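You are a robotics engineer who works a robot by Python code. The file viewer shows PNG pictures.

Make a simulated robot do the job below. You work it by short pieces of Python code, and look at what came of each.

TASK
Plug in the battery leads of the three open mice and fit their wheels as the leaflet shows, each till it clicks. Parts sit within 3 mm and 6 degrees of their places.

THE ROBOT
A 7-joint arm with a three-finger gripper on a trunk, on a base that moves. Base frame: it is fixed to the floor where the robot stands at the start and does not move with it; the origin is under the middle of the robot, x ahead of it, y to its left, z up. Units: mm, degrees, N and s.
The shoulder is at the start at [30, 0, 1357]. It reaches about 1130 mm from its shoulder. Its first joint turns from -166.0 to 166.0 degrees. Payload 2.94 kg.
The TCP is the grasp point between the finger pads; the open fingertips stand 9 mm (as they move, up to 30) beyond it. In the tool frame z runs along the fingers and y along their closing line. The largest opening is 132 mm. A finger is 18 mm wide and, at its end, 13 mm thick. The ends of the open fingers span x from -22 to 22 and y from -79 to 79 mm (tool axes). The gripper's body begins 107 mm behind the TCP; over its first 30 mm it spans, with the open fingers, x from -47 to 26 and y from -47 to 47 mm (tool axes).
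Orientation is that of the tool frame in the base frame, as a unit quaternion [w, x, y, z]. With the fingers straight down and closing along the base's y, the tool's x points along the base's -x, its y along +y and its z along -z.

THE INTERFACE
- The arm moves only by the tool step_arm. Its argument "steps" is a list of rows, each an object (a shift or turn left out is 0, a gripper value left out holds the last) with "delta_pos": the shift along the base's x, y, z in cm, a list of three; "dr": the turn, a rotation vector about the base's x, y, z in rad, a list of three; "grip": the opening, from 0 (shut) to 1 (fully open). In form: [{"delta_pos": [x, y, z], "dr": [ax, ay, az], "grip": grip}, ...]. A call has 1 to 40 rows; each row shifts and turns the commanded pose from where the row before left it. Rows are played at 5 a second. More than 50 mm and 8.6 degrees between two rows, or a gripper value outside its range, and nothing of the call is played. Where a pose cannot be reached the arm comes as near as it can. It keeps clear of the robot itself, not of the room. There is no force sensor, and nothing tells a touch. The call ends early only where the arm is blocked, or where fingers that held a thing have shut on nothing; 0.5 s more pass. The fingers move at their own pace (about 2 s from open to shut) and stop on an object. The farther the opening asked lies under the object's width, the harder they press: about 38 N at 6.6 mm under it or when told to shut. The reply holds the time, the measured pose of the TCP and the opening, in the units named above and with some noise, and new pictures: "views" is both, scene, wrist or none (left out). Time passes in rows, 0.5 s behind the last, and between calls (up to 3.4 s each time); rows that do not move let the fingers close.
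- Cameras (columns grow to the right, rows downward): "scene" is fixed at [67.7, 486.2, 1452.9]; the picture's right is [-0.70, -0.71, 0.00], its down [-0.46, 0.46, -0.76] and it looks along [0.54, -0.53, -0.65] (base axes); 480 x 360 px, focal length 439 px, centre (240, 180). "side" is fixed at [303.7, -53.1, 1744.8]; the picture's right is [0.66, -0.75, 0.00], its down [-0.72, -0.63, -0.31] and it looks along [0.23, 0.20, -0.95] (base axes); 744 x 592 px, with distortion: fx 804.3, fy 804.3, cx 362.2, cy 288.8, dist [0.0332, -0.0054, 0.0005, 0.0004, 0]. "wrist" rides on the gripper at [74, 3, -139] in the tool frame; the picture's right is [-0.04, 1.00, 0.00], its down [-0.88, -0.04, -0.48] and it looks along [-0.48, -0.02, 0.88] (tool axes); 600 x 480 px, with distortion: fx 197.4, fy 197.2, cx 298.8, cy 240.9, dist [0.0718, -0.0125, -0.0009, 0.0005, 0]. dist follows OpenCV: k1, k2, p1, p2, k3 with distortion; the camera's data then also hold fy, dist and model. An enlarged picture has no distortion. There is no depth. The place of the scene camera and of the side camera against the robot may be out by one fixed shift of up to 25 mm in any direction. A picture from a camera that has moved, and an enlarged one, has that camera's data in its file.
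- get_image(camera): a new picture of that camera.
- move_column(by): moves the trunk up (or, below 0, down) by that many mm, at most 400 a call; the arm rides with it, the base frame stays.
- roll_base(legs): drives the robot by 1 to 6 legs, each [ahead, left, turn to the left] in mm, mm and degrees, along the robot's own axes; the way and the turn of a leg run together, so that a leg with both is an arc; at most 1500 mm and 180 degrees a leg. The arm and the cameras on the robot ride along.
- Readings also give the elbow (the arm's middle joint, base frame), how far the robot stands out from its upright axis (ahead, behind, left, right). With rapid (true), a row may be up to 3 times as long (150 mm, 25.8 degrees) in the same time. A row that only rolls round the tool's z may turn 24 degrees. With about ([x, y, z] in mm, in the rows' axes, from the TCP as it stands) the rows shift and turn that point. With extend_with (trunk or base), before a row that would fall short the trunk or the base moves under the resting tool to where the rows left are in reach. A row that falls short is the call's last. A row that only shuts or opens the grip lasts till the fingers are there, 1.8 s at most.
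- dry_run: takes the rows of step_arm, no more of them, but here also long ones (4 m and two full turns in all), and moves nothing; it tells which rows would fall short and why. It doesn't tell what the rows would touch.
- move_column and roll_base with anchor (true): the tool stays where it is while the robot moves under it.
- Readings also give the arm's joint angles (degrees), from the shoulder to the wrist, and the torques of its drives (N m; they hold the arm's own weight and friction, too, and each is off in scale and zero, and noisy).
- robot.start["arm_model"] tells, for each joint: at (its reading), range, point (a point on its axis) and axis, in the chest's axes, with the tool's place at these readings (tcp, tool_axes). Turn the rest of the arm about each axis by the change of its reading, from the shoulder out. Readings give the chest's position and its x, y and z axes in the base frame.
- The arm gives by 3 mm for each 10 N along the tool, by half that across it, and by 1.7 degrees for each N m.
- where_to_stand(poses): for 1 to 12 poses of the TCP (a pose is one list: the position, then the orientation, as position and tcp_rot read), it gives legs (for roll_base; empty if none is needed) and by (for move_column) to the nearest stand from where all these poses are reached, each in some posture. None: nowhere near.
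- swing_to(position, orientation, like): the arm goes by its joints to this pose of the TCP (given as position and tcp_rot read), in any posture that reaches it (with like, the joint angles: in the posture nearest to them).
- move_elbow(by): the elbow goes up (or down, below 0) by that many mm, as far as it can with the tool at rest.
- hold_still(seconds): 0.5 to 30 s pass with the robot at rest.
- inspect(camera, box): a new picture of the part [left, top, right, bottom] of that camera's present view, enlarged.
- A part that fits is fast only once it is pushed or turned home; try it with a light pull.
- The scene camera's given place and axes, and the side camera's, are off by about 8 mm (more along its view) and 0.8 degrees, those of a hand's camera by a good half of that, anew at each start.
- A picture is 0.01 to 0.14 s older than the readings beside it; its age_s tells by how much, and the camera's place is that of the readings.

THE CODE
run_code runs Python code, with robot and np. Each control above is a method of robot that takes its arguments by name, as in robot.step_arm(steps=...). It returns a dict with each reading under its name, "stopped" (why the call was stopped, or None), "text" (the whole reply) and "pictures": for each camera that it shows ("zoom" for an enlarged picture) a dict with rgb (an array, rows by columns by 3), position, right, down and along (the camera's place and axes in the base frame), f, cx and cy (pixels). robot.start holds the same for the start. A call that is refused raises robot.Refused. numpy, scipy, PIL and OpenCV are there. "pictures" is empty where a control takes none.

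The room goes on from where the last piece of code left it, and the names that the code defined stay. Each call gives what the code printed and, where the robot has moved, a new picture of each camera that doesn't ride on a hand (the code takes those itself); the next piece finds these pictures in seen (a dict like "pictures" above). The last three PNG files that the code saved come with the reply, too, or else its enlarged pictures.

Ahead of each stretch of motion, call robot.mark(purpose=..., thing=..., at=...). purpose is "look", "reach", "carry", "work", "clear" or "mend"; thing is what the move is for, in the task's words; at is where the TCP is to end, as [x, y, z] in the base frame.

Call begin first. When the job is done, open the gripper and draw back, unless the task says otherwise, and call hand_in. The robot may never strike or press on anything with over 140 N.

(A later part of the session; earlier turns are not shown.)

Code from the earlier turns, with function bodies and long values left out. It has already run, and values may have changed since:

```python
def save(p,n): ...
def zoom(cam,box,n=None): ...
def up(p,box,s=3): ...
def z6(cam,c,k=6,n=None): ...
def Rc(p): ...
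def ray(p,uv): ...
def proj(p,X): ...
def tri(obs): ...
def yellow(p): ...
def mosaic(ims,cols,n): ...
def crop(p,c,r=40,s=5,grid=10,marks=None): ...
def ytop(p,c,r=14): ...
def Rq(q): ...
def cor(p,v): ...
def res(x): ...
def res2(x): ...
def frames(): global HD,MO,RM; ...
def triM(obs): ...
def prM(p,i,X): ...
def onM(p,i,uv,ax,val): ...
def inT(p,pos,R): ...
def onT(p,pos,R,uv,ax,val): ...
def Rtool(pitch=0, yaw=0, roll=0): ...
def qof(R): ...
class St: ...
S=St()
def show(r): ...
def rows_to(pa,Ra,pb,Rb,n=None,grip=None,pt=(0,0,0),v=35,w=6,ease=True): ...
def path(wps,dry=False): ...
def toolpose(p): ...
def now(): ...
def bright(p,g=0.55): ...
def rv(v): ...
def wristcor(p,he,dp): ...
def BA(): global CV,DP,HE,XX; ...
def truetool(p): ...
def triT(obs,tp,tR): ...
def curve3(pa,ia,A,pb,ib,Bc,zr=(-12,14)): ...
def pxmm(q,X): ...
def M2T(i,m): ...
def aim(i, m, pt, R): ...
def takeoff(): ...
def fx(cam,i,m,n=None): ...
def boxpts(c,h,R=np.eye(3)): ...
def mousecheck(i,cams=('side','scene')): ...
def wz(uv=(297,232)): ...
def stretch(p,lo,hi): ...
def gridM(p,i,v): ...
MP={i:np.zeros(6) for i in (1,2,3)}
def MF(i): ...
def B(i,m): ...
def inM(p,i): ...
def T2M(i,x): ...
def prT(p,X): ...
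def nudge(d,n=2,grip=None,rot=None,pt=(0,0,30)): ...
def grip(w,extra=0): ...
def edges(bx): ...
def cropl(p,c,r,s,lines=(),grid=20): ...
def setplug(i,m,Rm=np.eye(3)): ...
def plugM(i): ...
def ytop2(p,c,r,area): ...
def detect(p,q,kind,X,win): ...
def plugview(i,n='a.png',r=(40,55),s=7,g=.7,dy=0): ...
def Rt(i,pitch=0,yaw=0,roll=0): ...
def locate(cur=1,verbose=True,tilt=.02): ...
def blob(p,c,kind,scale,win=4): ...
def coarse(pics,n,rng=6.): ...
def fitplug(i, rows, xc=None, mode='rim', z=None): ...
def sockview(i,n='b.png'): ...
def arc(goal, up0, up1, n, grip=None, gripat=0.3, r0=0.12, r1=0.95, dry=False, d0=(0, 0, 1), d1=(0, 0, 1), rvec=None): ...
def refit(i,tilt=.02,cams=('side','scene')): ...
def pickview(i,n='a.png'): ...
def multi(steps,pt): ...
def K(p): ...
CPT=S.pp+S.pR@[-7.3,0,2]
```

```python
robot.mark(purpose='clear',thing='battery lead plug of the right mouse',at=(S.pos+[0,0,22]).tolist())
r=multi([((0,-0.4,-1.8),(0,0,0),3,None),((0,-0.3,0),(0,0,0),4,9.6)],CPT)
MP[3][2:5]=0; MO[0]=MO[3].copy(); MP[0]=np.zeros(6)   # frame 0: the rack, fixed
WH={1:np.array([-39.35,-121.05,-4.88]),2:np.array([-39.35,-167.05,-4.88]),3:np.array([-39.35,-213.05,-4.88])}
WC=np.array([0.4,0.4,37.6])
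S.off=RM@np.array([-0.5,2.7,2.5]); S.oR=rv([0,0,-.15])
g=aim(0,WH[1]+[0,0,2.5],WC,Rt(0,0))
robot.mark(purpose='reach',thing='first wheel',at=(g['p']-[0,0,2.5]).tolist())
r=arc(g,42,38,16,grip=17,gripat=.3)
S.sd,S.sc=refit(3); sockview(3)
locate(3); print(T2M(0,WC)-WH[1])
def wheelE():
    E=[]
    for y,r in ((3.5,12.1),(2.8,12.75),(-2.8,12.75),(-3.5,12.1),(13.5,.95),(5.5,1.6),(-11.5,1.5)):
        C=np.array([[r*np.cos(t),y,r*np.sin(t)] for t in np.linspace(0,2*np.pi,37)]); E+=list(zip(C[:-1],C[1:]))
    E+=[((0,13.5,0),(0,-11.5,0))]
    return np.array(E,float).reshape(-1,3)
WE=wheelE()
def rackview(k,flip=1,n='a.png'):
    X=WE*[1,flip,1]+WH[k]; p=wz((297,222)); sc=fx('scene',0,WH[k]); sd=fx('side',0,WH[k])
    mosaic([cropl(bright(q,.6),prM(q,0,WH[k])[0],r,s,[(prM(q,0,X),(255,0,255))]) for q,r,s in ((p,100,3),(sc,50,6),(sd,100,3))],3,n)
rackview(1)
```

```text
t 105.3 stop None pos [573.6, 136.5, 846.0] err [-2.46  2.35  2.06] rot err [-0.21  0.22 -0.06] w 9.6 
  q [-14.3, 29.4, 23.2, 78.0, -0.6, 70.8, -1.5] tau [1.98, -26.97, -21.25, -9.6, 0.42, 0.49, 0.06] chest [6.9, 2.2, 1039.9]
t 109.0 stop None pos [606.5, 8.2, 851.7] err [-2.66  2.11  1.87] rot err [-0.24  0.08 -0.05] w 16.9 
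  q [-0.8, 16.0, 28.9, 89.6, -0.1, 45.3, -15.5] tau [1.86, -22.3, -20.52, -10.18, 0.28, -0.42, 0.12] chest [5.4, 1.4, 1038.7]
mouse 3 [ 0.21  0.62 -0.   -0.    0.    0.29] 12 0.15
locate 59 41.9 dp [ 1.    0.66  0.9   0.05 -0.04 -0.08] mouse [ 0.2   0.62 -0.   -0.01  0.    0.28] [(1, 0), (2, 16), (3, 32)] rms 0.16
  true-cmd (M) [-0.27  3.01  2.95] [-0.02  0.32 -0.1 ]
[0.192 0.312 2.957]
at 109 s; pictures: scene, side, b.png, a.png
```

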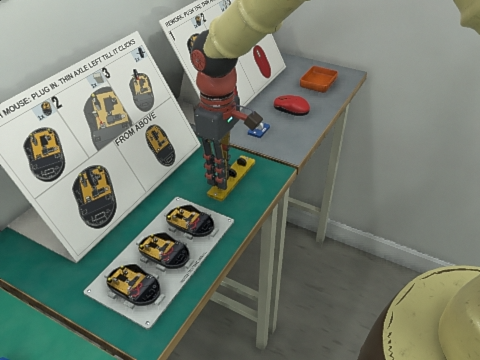

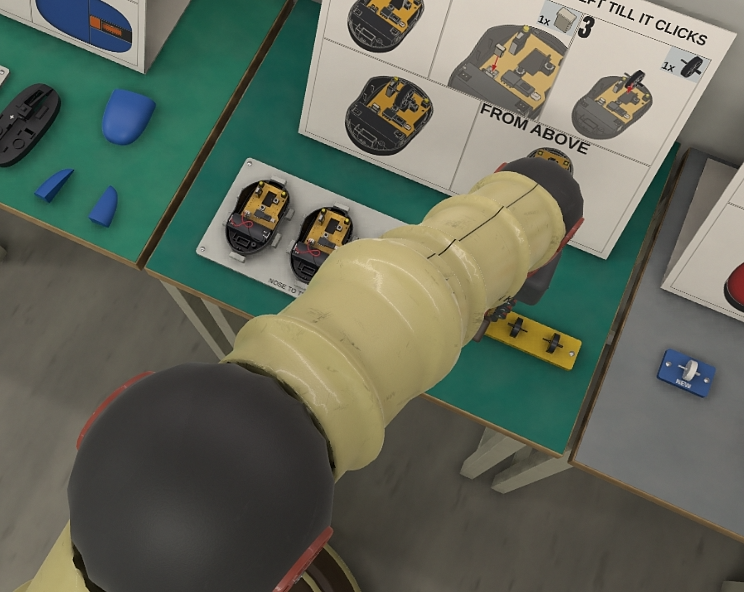

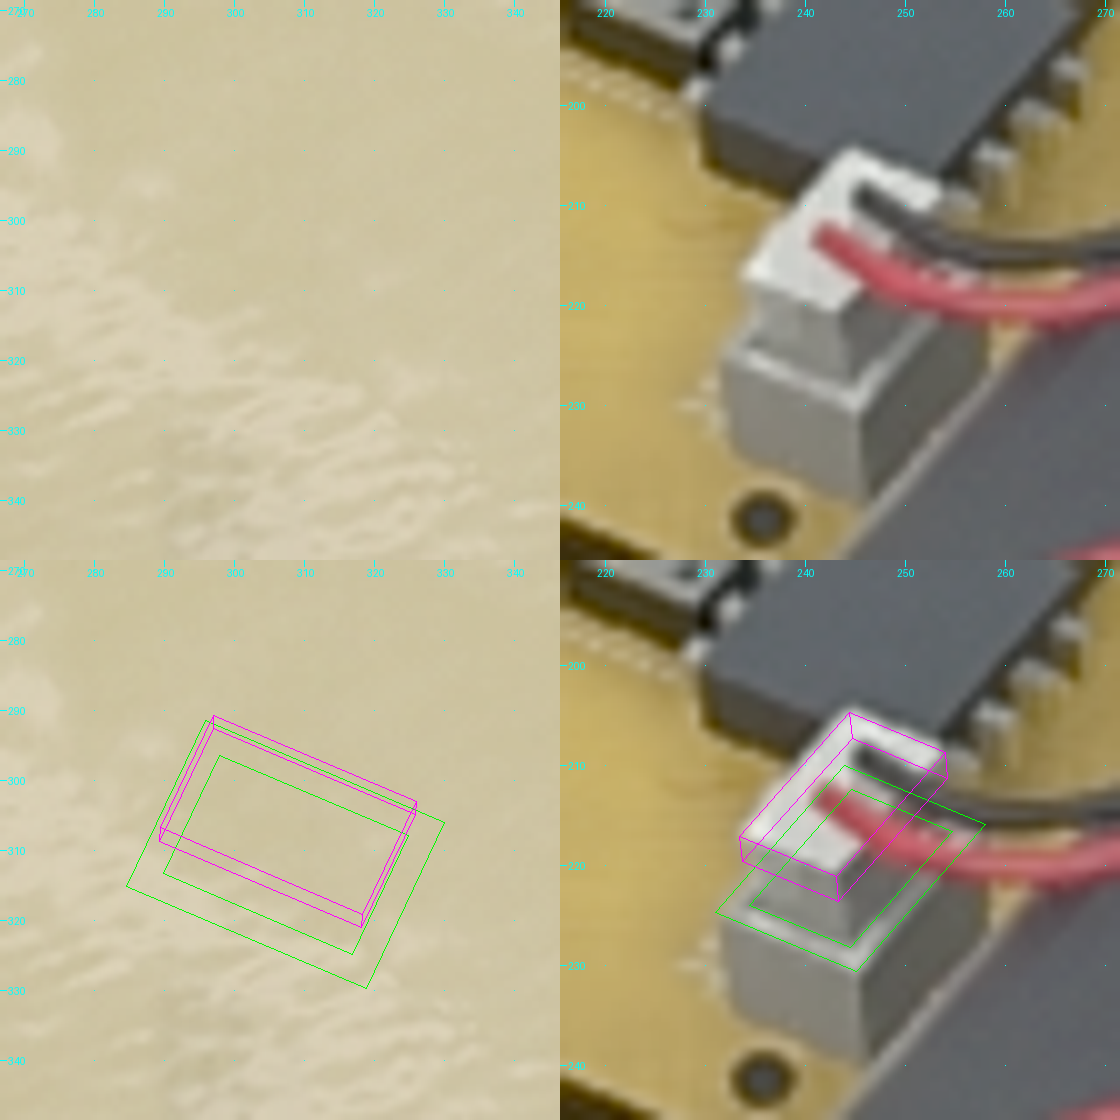

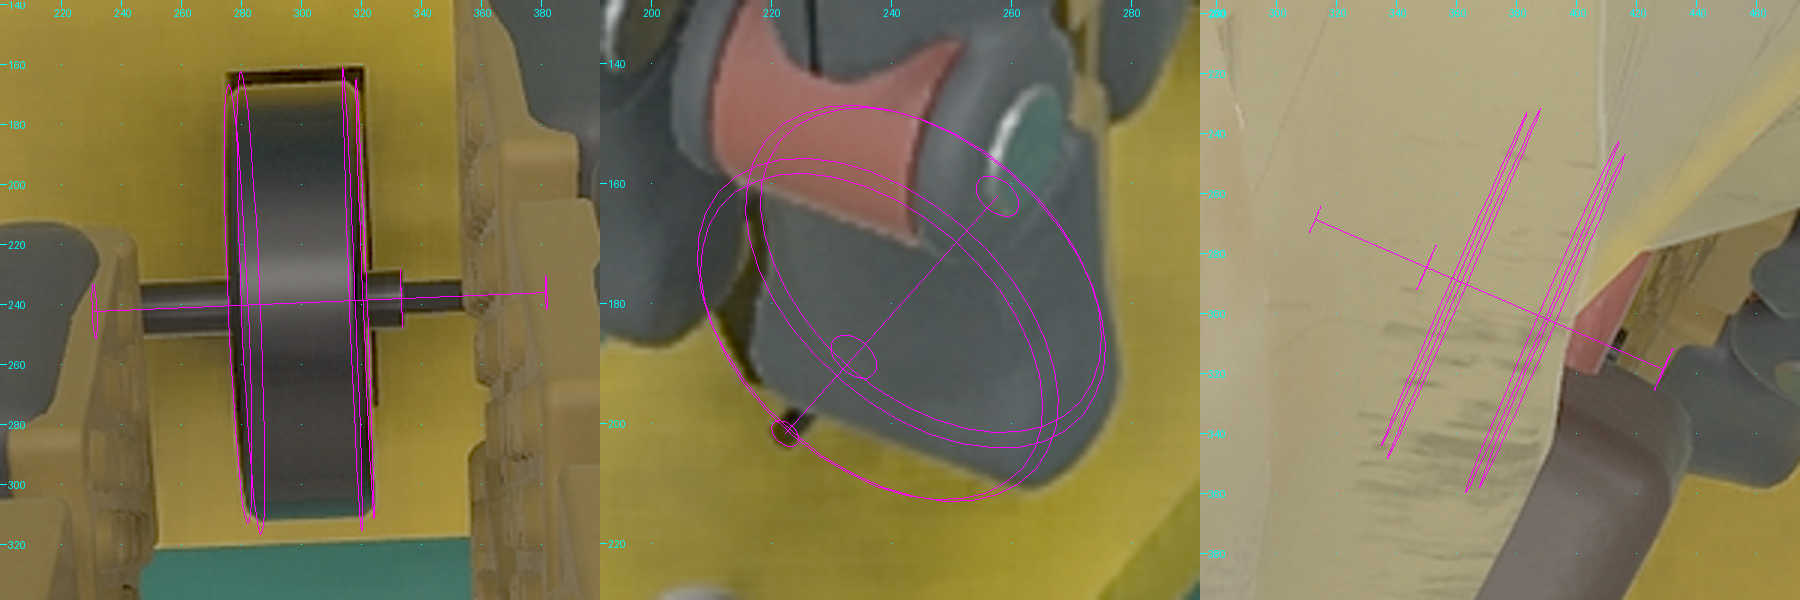

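```python
def wheelE():
    E=[]
    for y,r in ((3.5,11.3),(2.8,12),(-2.8,12),(-3.5,11.3),(13.5,.95),(5.5,1.6),(-11.5,1.5)):
        C=np.array([[r*np.cos(t),y,r*np.sin(t)] for t in np.linspace(0,2*np.pi,37)]); E+=list(zip(C[:-1],C[1:]))
    E+=[((0,13.5,0),(0,-11.5,0))]
    return np.array(E,float).reshape(-1,3)
WE=wheelE(); WC=np.array([0.5,0.4,37.2]); takeoff()
r=path([aim(0,WH[1],WC,Rt(0,0))|dict(n=3),dict(n=4,grip=1.5)])
locate(3); print(T2M(0,WC)-WH[1]); rackview(1); S.wc=M2T(0,WH[1]); print(S.wc)
```

```text
t 111.3 stop None pos [604.8, 7.8, 847.6] err [-4.12  2.12  1.12] rot err [-0.4  -0.09  0.  ] w 6.8 
  q [-0.8, 15.5, 29.4, 90.3, -0.3, 43.9, -15.3] tau [1.45, -21.89, -20.33, -10.11, 0.41, -0.41, 0.13] chest [5.1, 1.3, 1038.7]
locate 60 41.6 dp [ 1.18 -0.23  1.37 -0.    0.03  0.04] mouse [ 0.2   0.61 -0.01 -0.01  0.    0.28] [(1, 0), (2, 18), (3, 31)] rms 0.19
  true-cmd (M) [-1.63  3.27  2.92] [-0.34 -0.08 -0.06]
[-1.352  0.217 -0.04 ]
[-0.852  0.182 37.171]
at 111 s; pictures: scene, side, a.png
```

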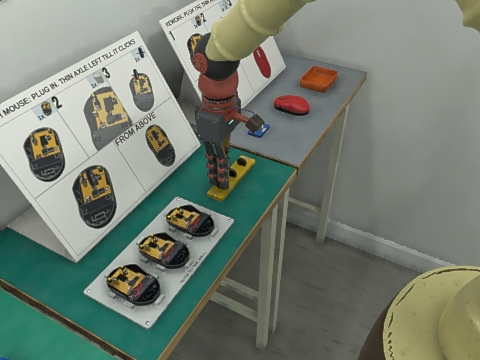

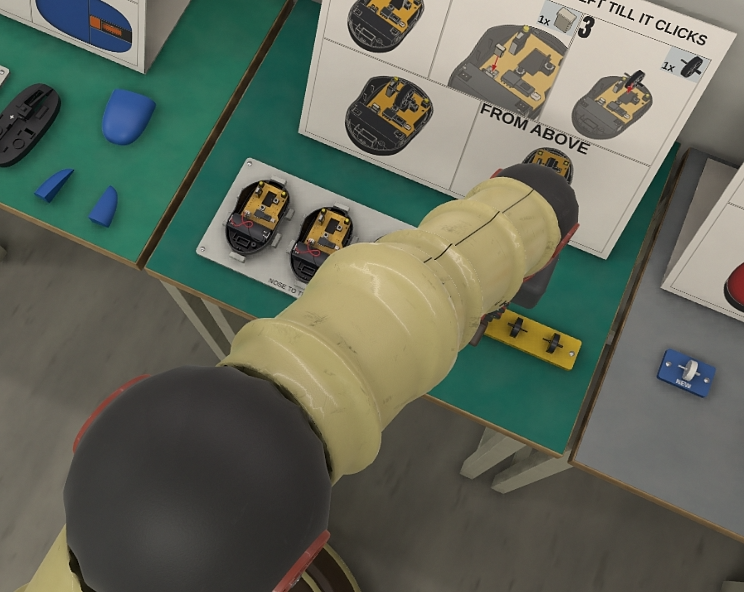

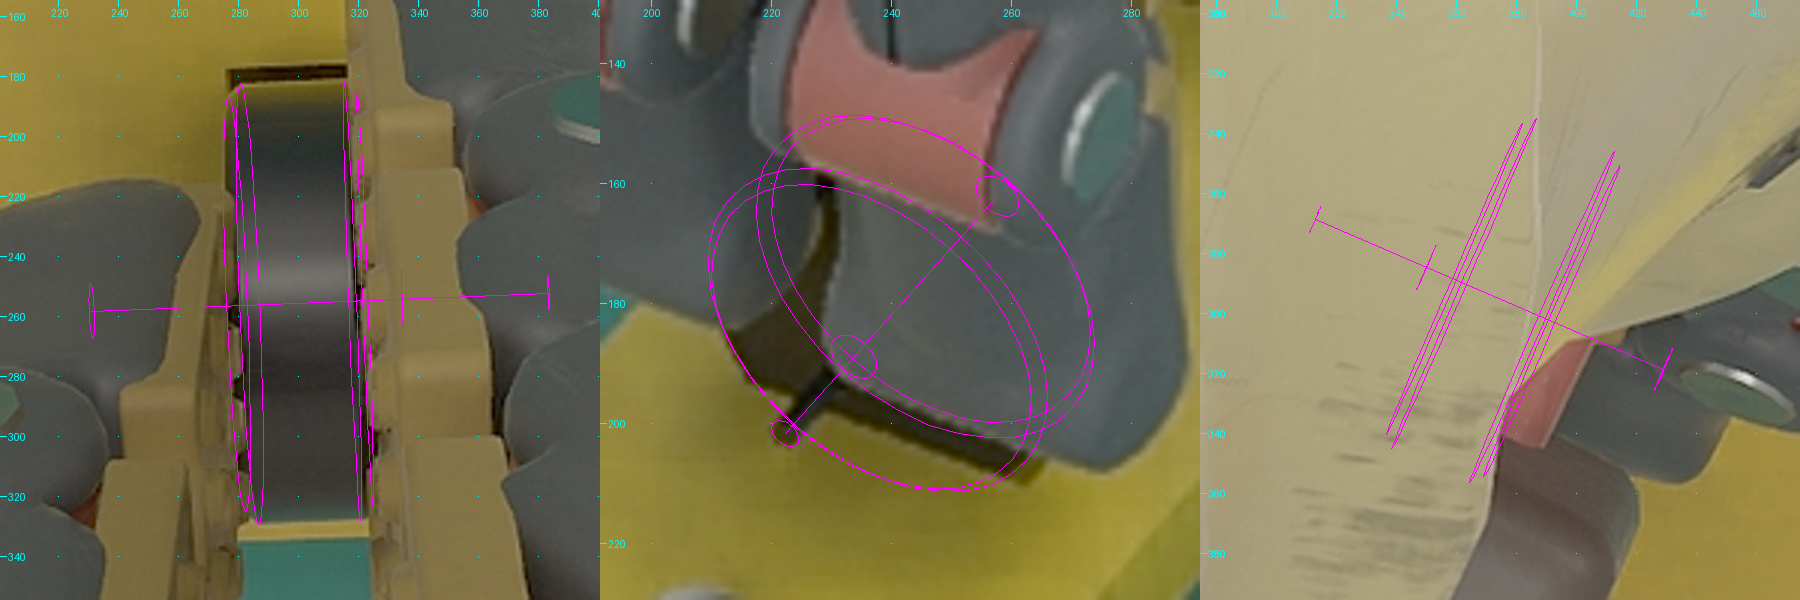

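```python
S.off=RM@np.array([-0.3,2.3,2.6]); S.oR=rv(RM@[-.15,0,-.1]); S.wc=np.array([-0.85,0.4,37.17]); S.wR=np.eye(3)
g=aim(3,(-12,-1.8,16.5),S.wc,Rt(3,0))
robot.mark(purpose='carry',thing='wheel for the right mouse',at=(g['p']-[0,0,16]).tolist())
r=arc(g,45,20,14)
def wheelview(i,n='a.png'):
    X=WE@S.wR.T+S.wc; p=wz((297,222))
    hole=np.array([[-12+1.3*np.cos(t),10.4,.36+1.3*np.sin(t)] for t in np.linspace(0,2*np.pi,17)]); hole=np.stack([hole[:-1],hole[1:]],1).reshape(-1,3)
    Mx=np.r_[edges([((-12,-1.2,-8),(9.9,5.95,0)),((-12,12.5,4.9),(4.5,2.05,0))]).reshape(-1,3),hole]
    sc=fx('scene',i,(-12,5,3)); sd=fx('side',i,(-12,0,3)); S.wp,S.wsc,S.wsd=p,sc,sd; tipT=S.wc+S.wR@[0,13.5,0]
    ims=[cropl(bright(q,.55),prT(q,c)[0],r,s,[(prT(q,X),(255,0,255)),(prM(q,i,Mx),(0,255,0))] if ov else [],10 if s>5 else 20) for ov in (0,1) for q,c,r,s in ((p,S.wc,(75,90),3),(sc,tipT,(27,27),10),(sd,S.wc,(90,90),3))]
    mosaic(ims,3,n); print('centre',T2M(i,S.wc).round(2),'thin tip',T2M(i,tipT).round(2),'thick end',T2M(i,S.wc+S.wR@[0,-11.5,0]).round(2),'tip px scene',prT(sc,tipT).round(1))
locate(3); wheelview(3)
```

```text
t 114.5 stop None pos [596.2, 132.4, 869.2] err [-4.42  3.49  1.03] rot err [-0.12 -0.16 -0.28] w 6.8 
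  q [-13.0, 15.2, 28.1, 89.1, 0.0, 47.2, -3.3] tau [2.03, -22.53, -20.22, -10.32, 0.39, -0.47, 0.05] chest [3.8, 1.4, 1038.7]
locate 61 56.1 dp [ 1.11  1.01  0.64 -0.06  0.18  0.09] mouse [ 0.16  0.65  0.01 -0.   -0.    0.26] [(1, 20), (2, 18), (3, 32)] rms 0.13
  true-cmd (M) [-1.64  4.07  3.27] [-0.11  0.14 -0.33]
centre [-13.31  -0.07  17.16] thin tip [-13.25  13.43  17.17] thick end [-13.35 -11.57  17.15] tip px scene [[229.4 167.3]]
at 115 s; pictures: scene, side, a.png
```

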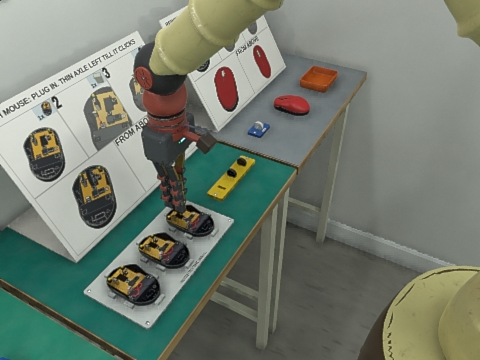

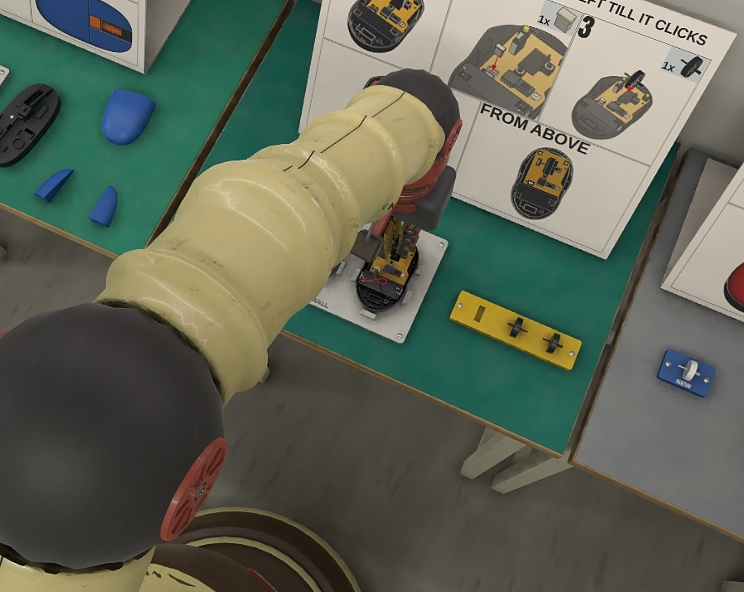

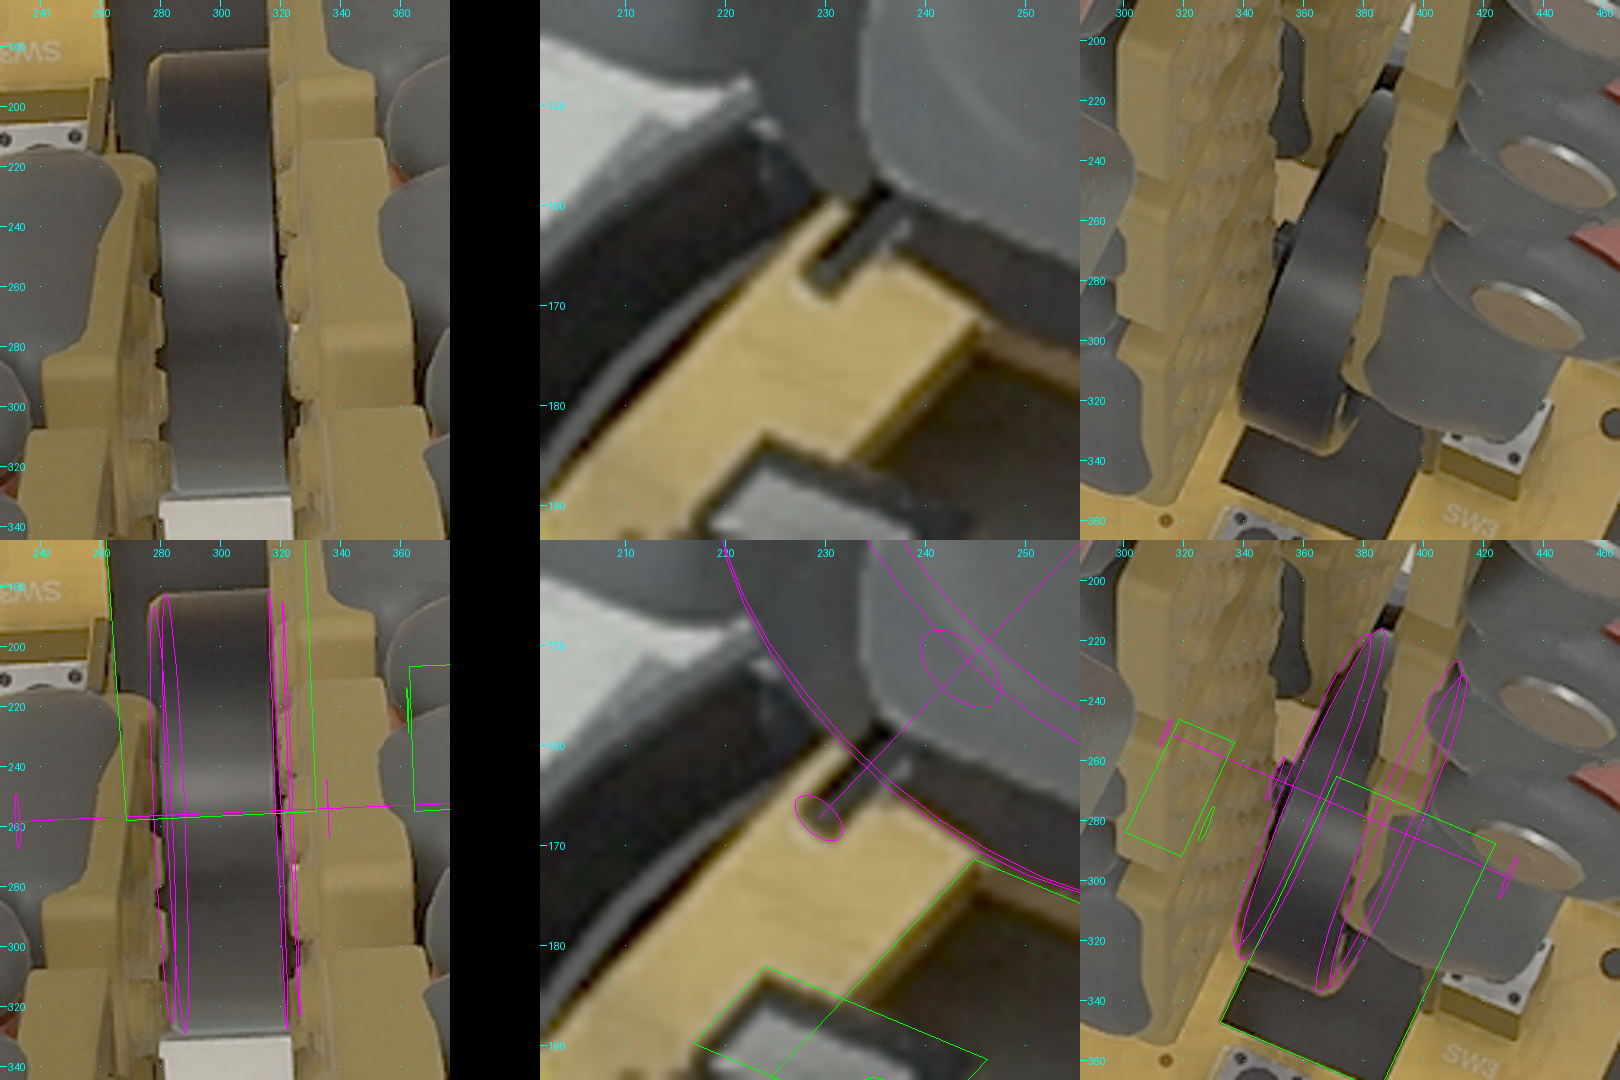

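```python
S.wc=np.array([-0.85,0.25,37.15]); takeoff()
r=path([aim(3,(-12,-3.4,7.3),S.wc,Rt(3,0))|dict(n=6)])
locate(3); wheelview(3)
```

```text
t 116.1 stop None pos [598.7, 129.8, 860.3] err [-3.97  3.59  2.01] rot err [-0.27  0.2  -0.02] w 6.8 
  q [-12.7, 16.1, 28.4, 88.7, 0.0, 46.4, -4.1] tau [1.32, -22.41, -20.98, -10.8, 0.29, -0.39, 0.17] chest [3.9, 1.4, 1038.7]
locate 62 58.3 dp [ 1.64  0.15  1.44 -0.04  0.26  0.06] mouse [ 0.21  0.4   0.   -0.    0.   -0.06] [(1, 20), (2, 18), (3, 29)] rms 0.17
  true-cmd (M) [-1.33  3.66  2.99] [-0.11  0.42 -0.06]
centre [-11.77  -3.4    7.02] thin tip [-11.91  10.1    7.02] thick end [-11.65 -14.9    7.02] tip px scene [[229.4 180.6]]
at 116 s; pictures: scene, side, a.png
```

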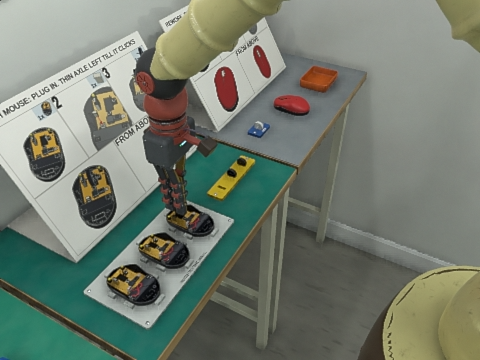

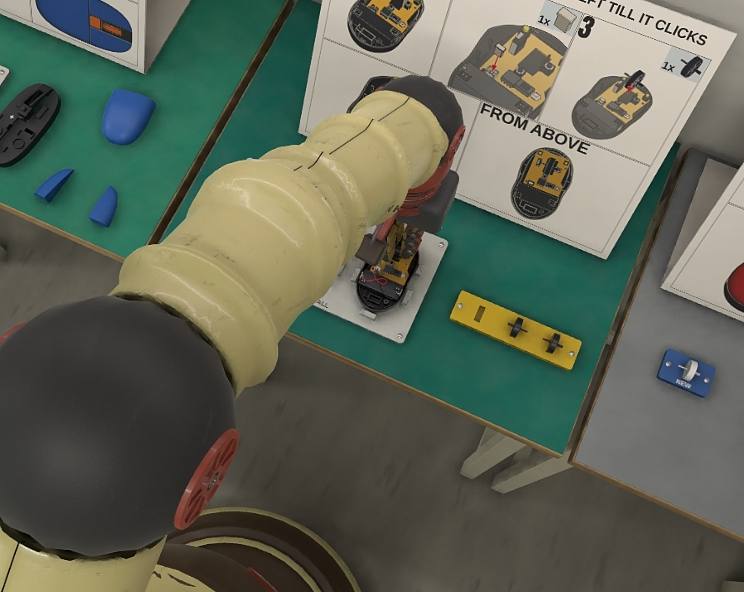

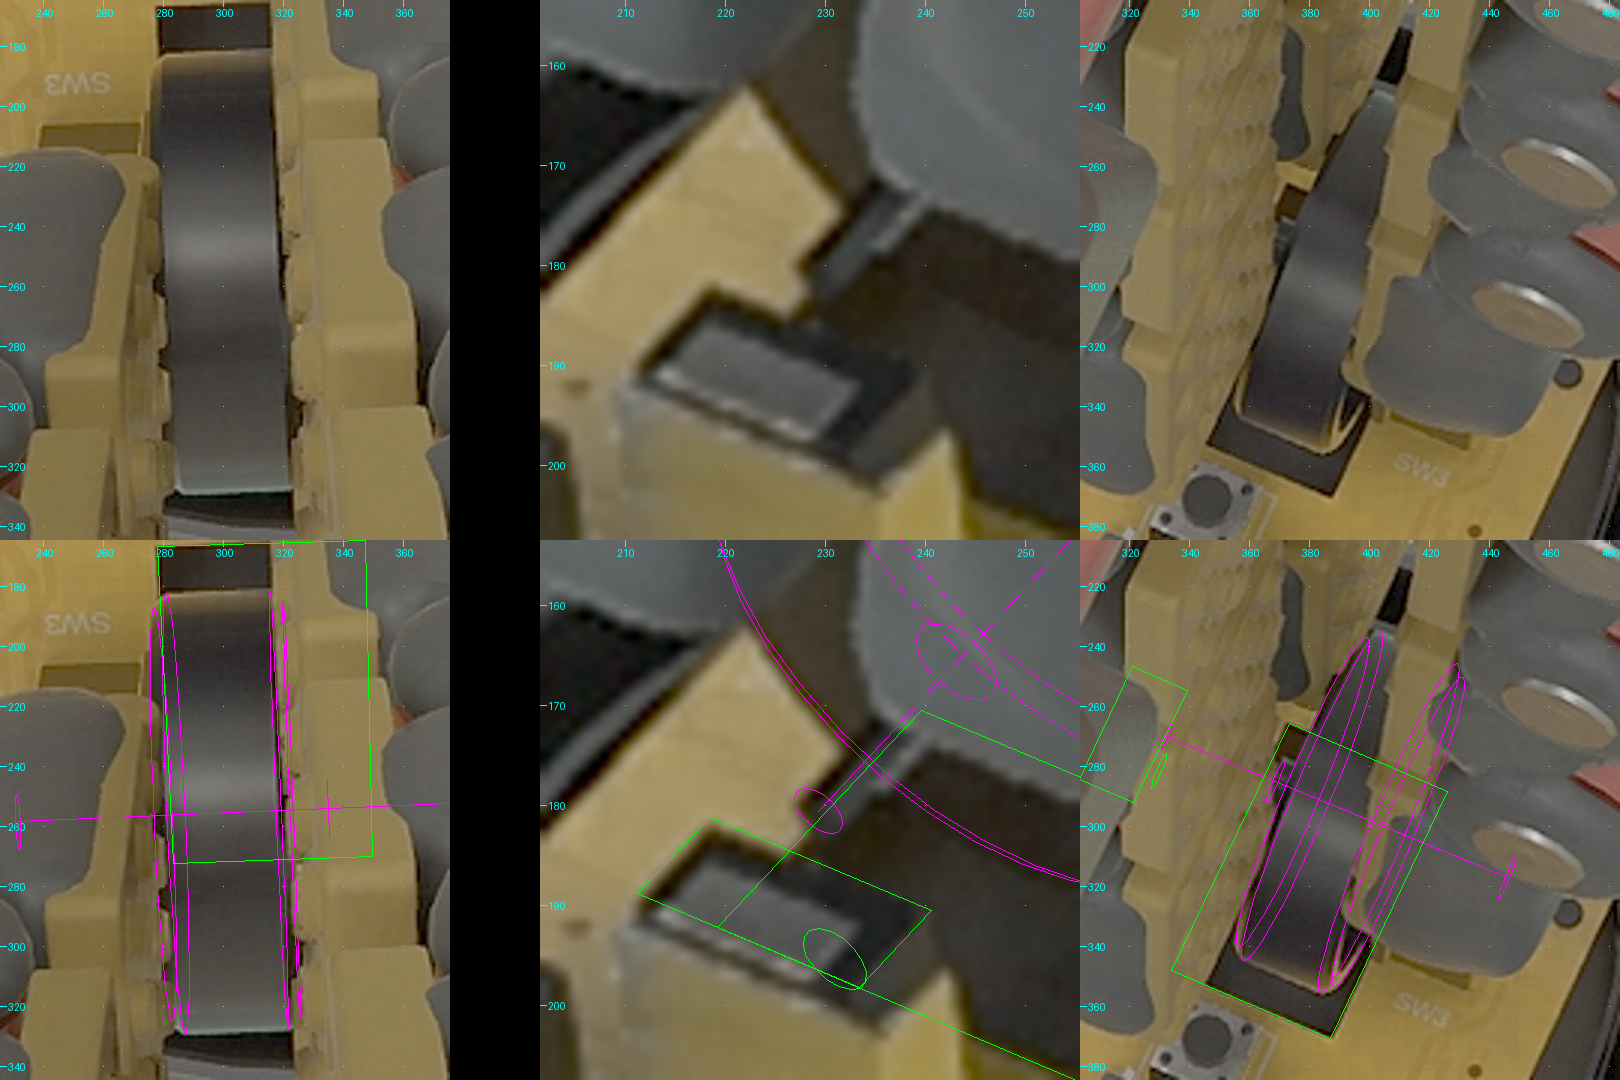

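```python
takeoff()
r=path([aim(3,(-12,-3.42,0.4),S.wc,Rt(3,0.0,0.2))|dict(n=6)])
locate(3,tilt=.1); wheelview(3)
```

```text
t 117.3 stop None pos [598.6, 129.5, 853.8] err [-3.64  3.45  2.14] rot err [-0.06  0.04 -0.21] w 6.8 
  q [-12.5, 16.2, 28.8, 88.9, 0.3, 45.3, -4.0] tau [1.04, -22.76, -20.64, -10.38, 0.31, -0.43, 0.12] chest [3.9, 1.4, 1038.7]
locate 63 58.3 dp [ 1.27  1.26 -0.31  0.01  0.2   0.01] mouse [ 0.21  0.39  0.01 -0.03  0.   -0.08] [(1, 17), (2, 18), (3, 28)] rms 0.13
  true-cmd (M) [-1.27  3.41  3.4 ] [ 0.1   0.28 -0.18]
centre [-11.97  -3.65   0.79] thin tip [-11.99   9.85   0.85] thick end [-11.95 -15.15   0.75] tip px scene [[231.8 193.3]]
at 117 s; pictures: scene, side, a.png
```

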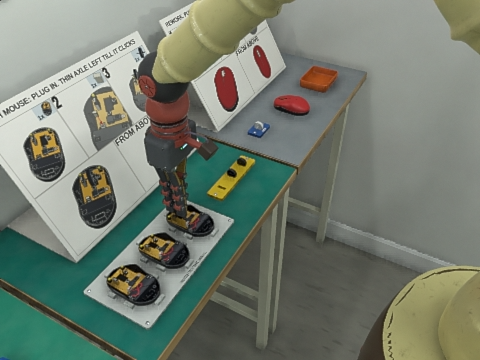

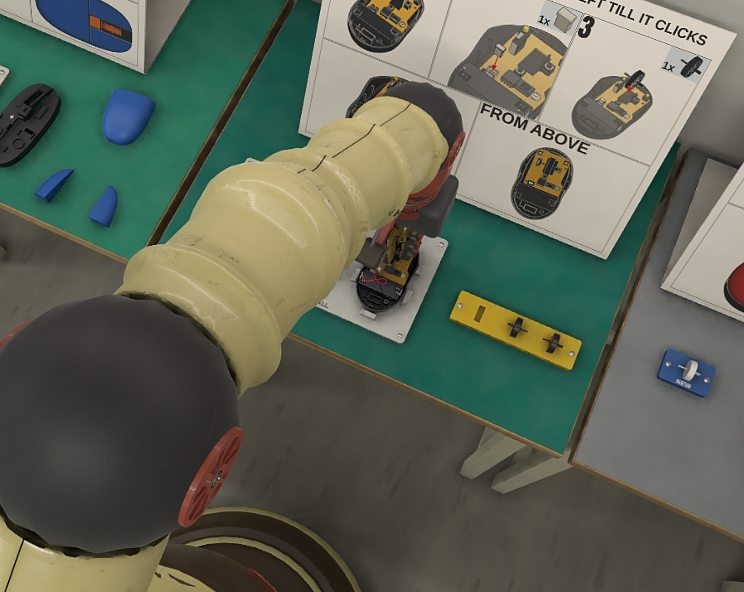

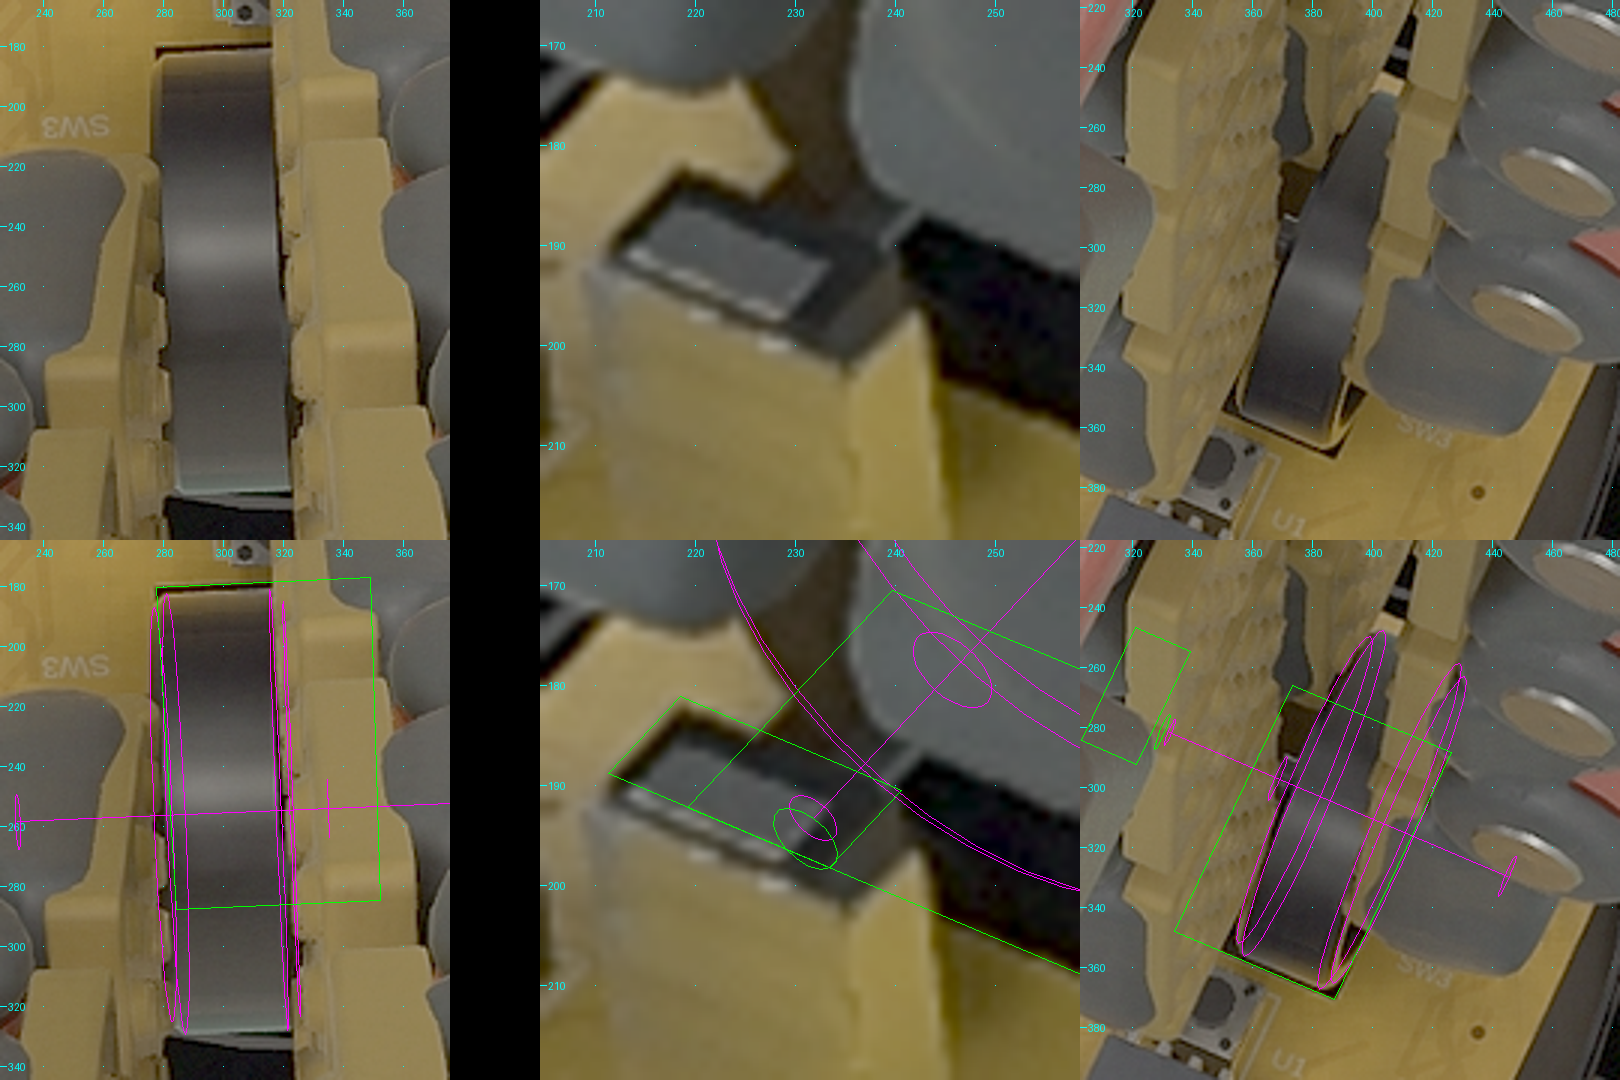

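```python
robot.mark(purpose='work',thing='wheel of the right mouse',at=(S.pos+RM@[0,4.5,-.5]).tolist())
r=multi([((0,0.3,-0.5),(0,0,0),2,None),((0,1.7,0),(0,0,0),3,None)],S.wc)
locate(3,tilt=.3); wheelview(3)
```

```text
t 118.8 stop None pos [599.3, 129.4, 853.7] err [-2.38  1.43  2.54] rot err [-0.29  0.01 -0.1 ] w 6.8 
  q [-12.9, 16.3, 28.9, 88.9, -0.2, 45.3, -3.3] tau [0.23, -20.42, -19.77, -9.71, 0.84, -0.15, 0.08] chest [3.7, 1.2, 1038.7]
locate 64 57.1 dp [ 0.53  0.81  0.51 -0.06  0.27 -0.04] mouse [ 0.52  0.72 -0.04 -0.03  0.19  0.09] [(1, 20), (2, 18), (3, 29)] rms 0.13
  true-cmd (M) [-0.95  2.7   3.49] [-0.23  0.32 -0.18]
centre [-12.    -2.82   0.53] thin tip [-11.98  10.68   0.51] thick end [-12.02 -14.32   0.55] tip px scene [[235.  196.3]]
at 119 s; pictures: scene, side, a.png
```

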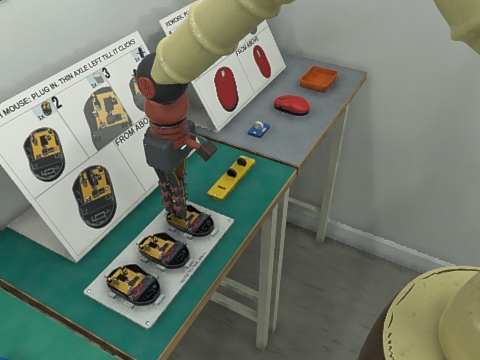

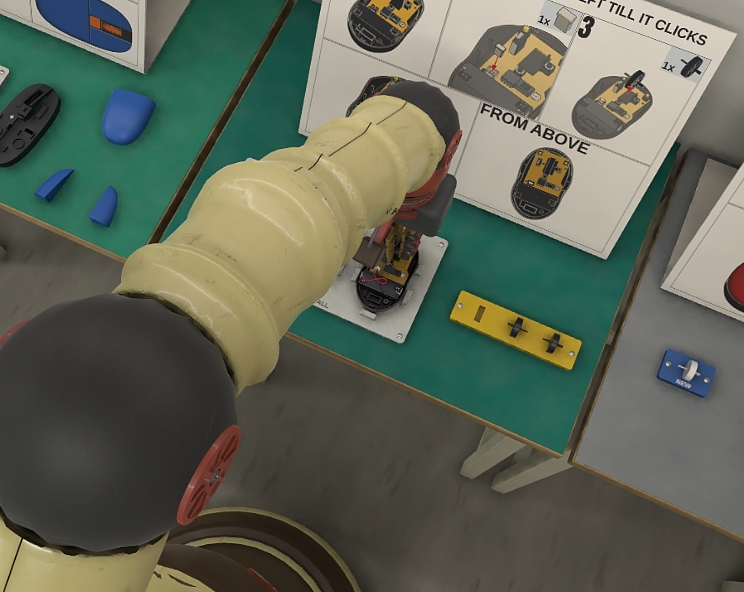

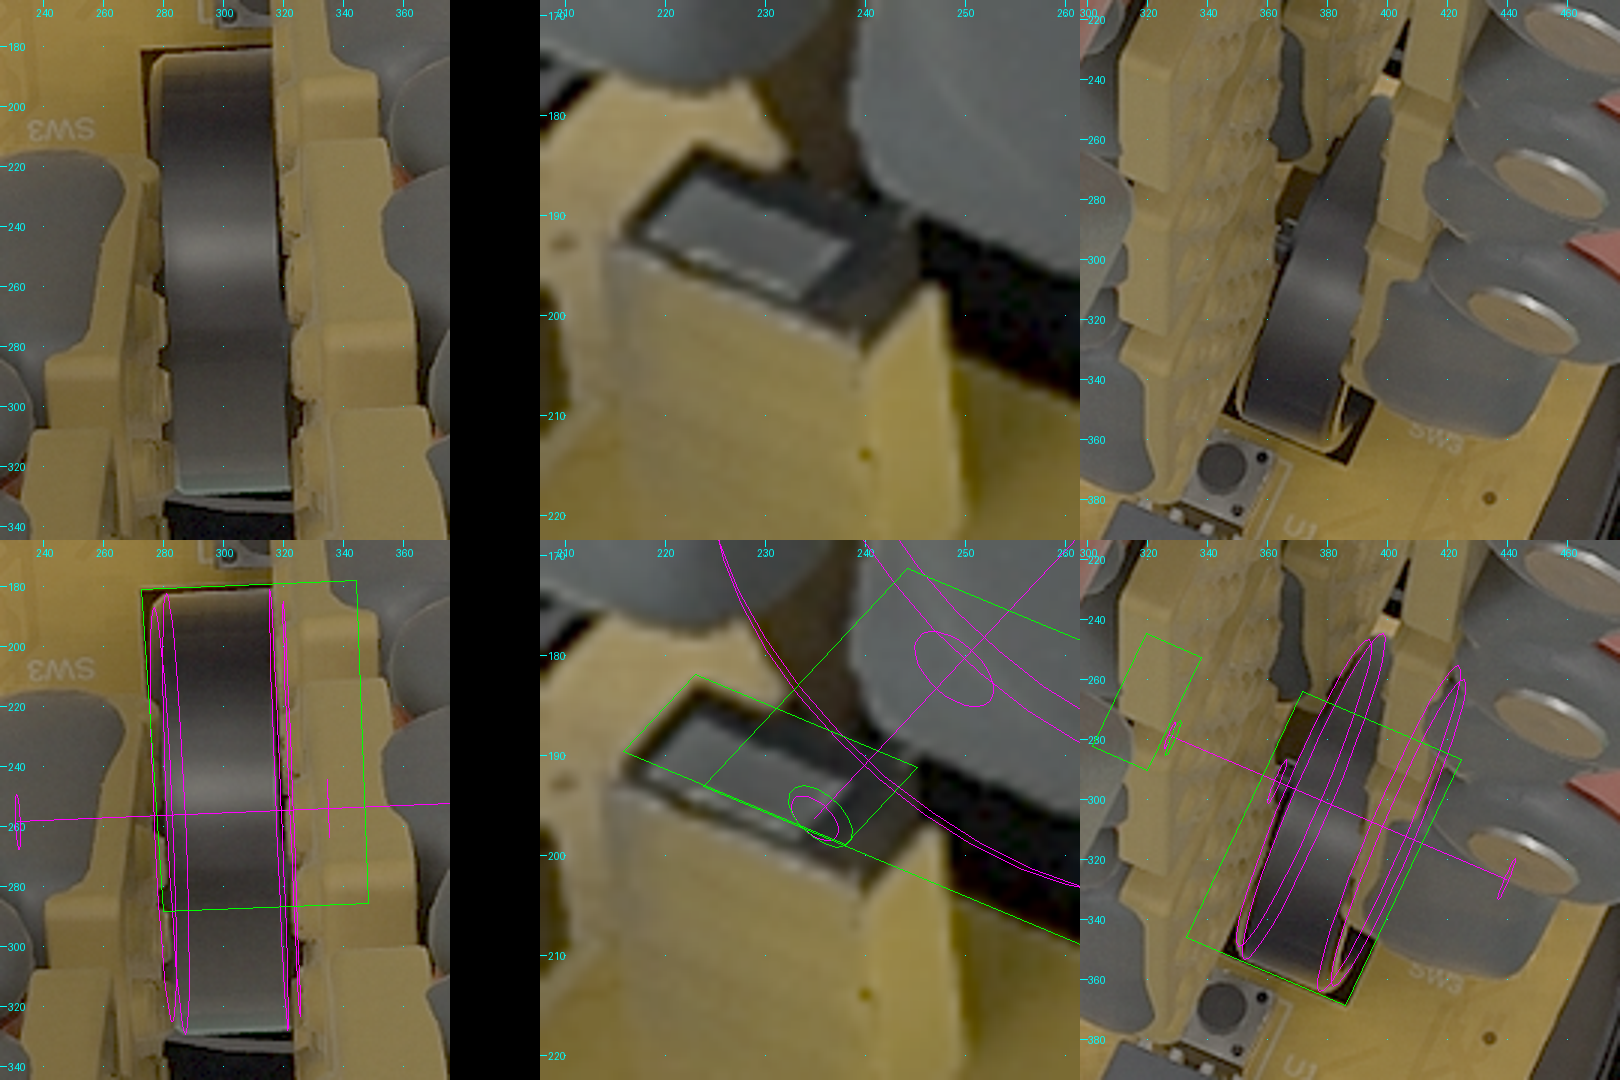

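```python
r=multi([((0,2.5,0.3),(0,0,0),4,None)],S.wc)
locate(3,tilt=.5); wheelview(3)
```

```text
t 119.8 stop None pos [598.5, 132.5, 854.3] err [-2.48  2.13  2.84] rot err [-0.29  0.01 -0.1 ] w 6.8 
  q [-13.1, 16.3, 28.8, 88.9, -0.1, 45.4, -3.2] tau [0.09, -22.28, -20.78, -10.84, 0.66, -0.43, 0.23] chest [3.8, 1.2, 1038.7]
locate 65 44.5 dp [ 0.99  0.05  0.76 -0.03  0.21 -0.  ] mouse [ 0.62  0.17  0.04 -0.2   0.09  2.41] [(1, 18), (2, 18), (3, 24)] rms 0.12
  true-cmd (M) [-1.07  2.64  3.38] [-0.16  0.37 -0.13]
centre [-12.23  -1.05   0.58] thin tip [-11.68  12.44   0.62] thick end [-12.7  -12.54   0.55] tip px scene [[231.  200.7]]
at 120 s; pictures: scene, side, a.png
```

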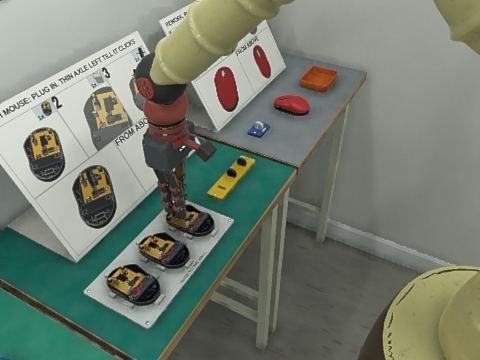

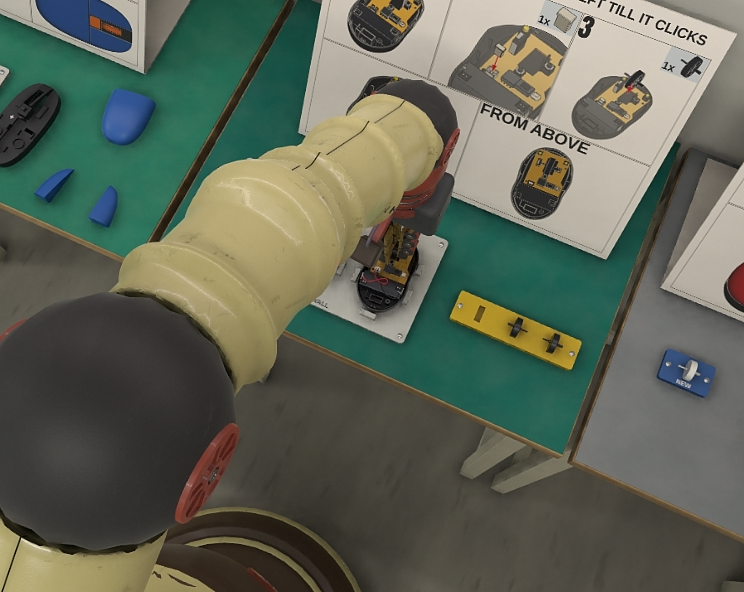

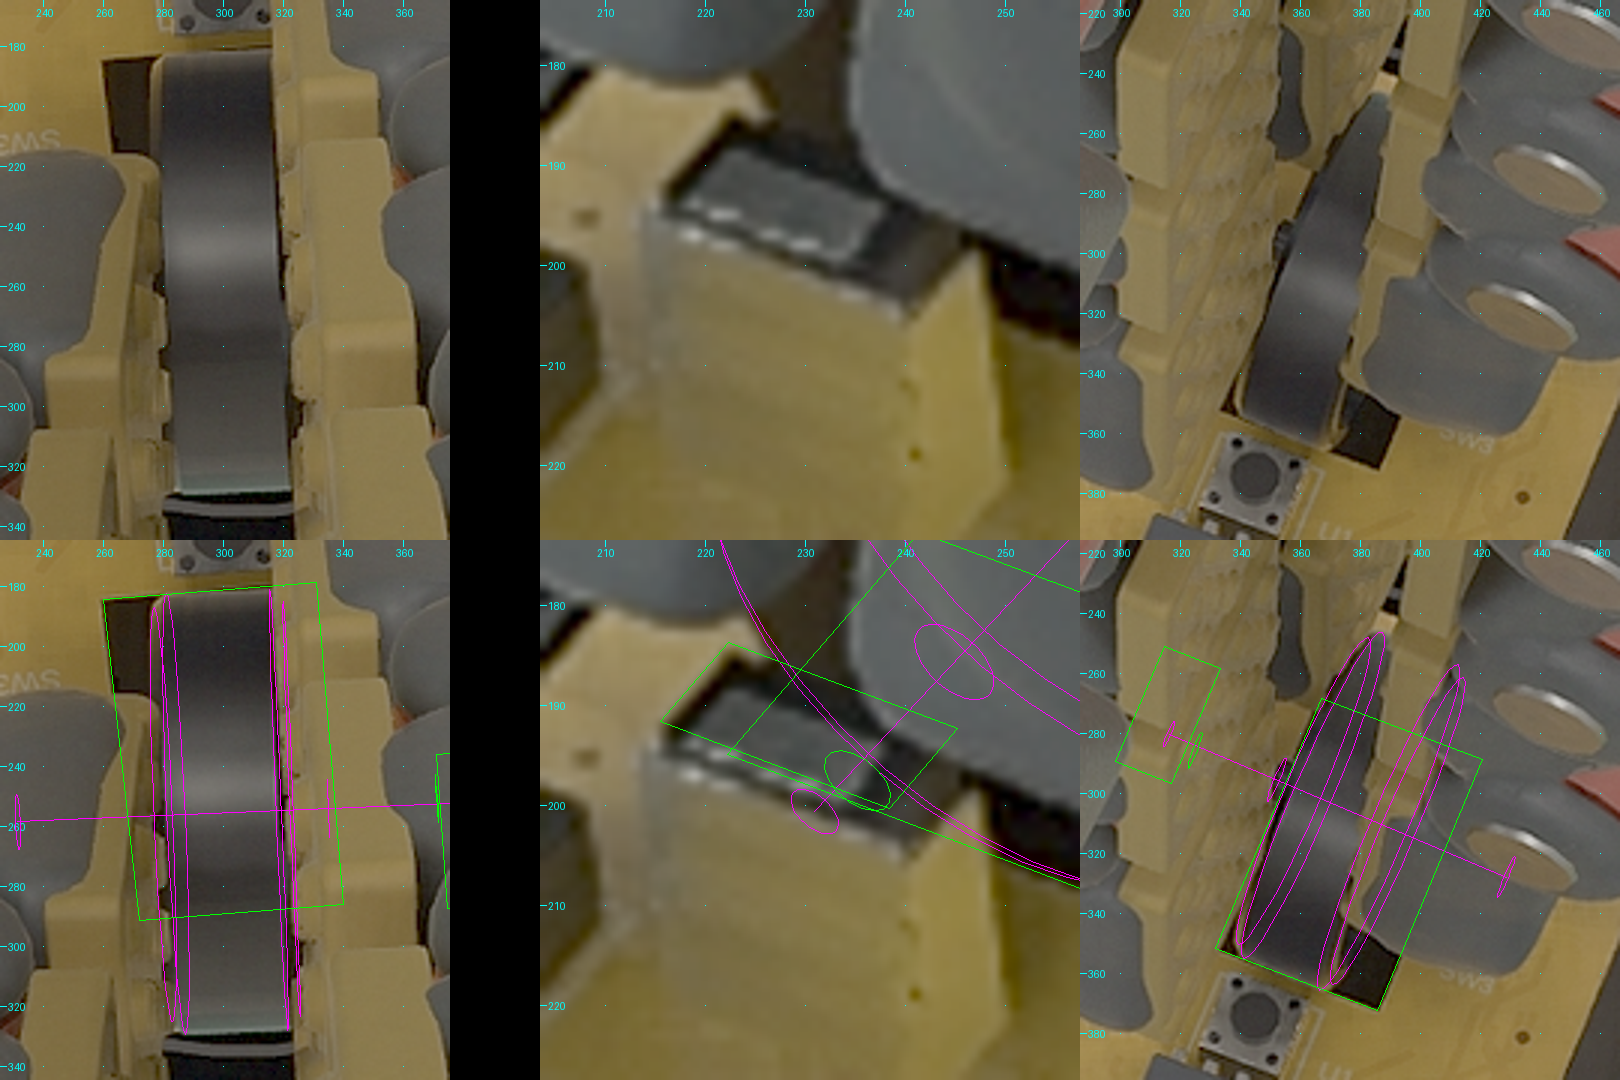

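```python
r=multi([((0.1,2.6,0),(0,0,2.0),4,None)],S.wc)
locate(3,tilt=1); wheelview(3)
```

```text
t 121.0 stop None pos [597.6, 133.2, 853.0] err [-2.77  0.34  1.54] rot err [-0.27 -0.11 -0.01] w 6.8 
  q [-13.3, 16.2, 28.9, 89.0, -0.3, 45.3, -4.9] tau [-0.81, -21.48, -20.2, -9.47, 1.37, -0.13, 0.22] chest [4.9, 1.4, 1038.1]
locate 66 48.8 dp [ 1.36  0.51  0.86 -0.02  0.24 -0.05] mouse [ 0.76  0.01  0.45 -0.2  -0.14  3.29] [(1, 20), (2, 18), (3, 24)] rms 0.17
  true-cmd (M) [-1.    1.36  3.92] [-0.31  0.29 -0.12]
centre [-12.09  -0.04   0.6 ] thin tip [-11.81  13.46   0.61] thick end [-12.34 -11.54   0.6 ] tip px scene [[229.3 202.3]]
at 121 s; pictures: scene, side, a.png
```

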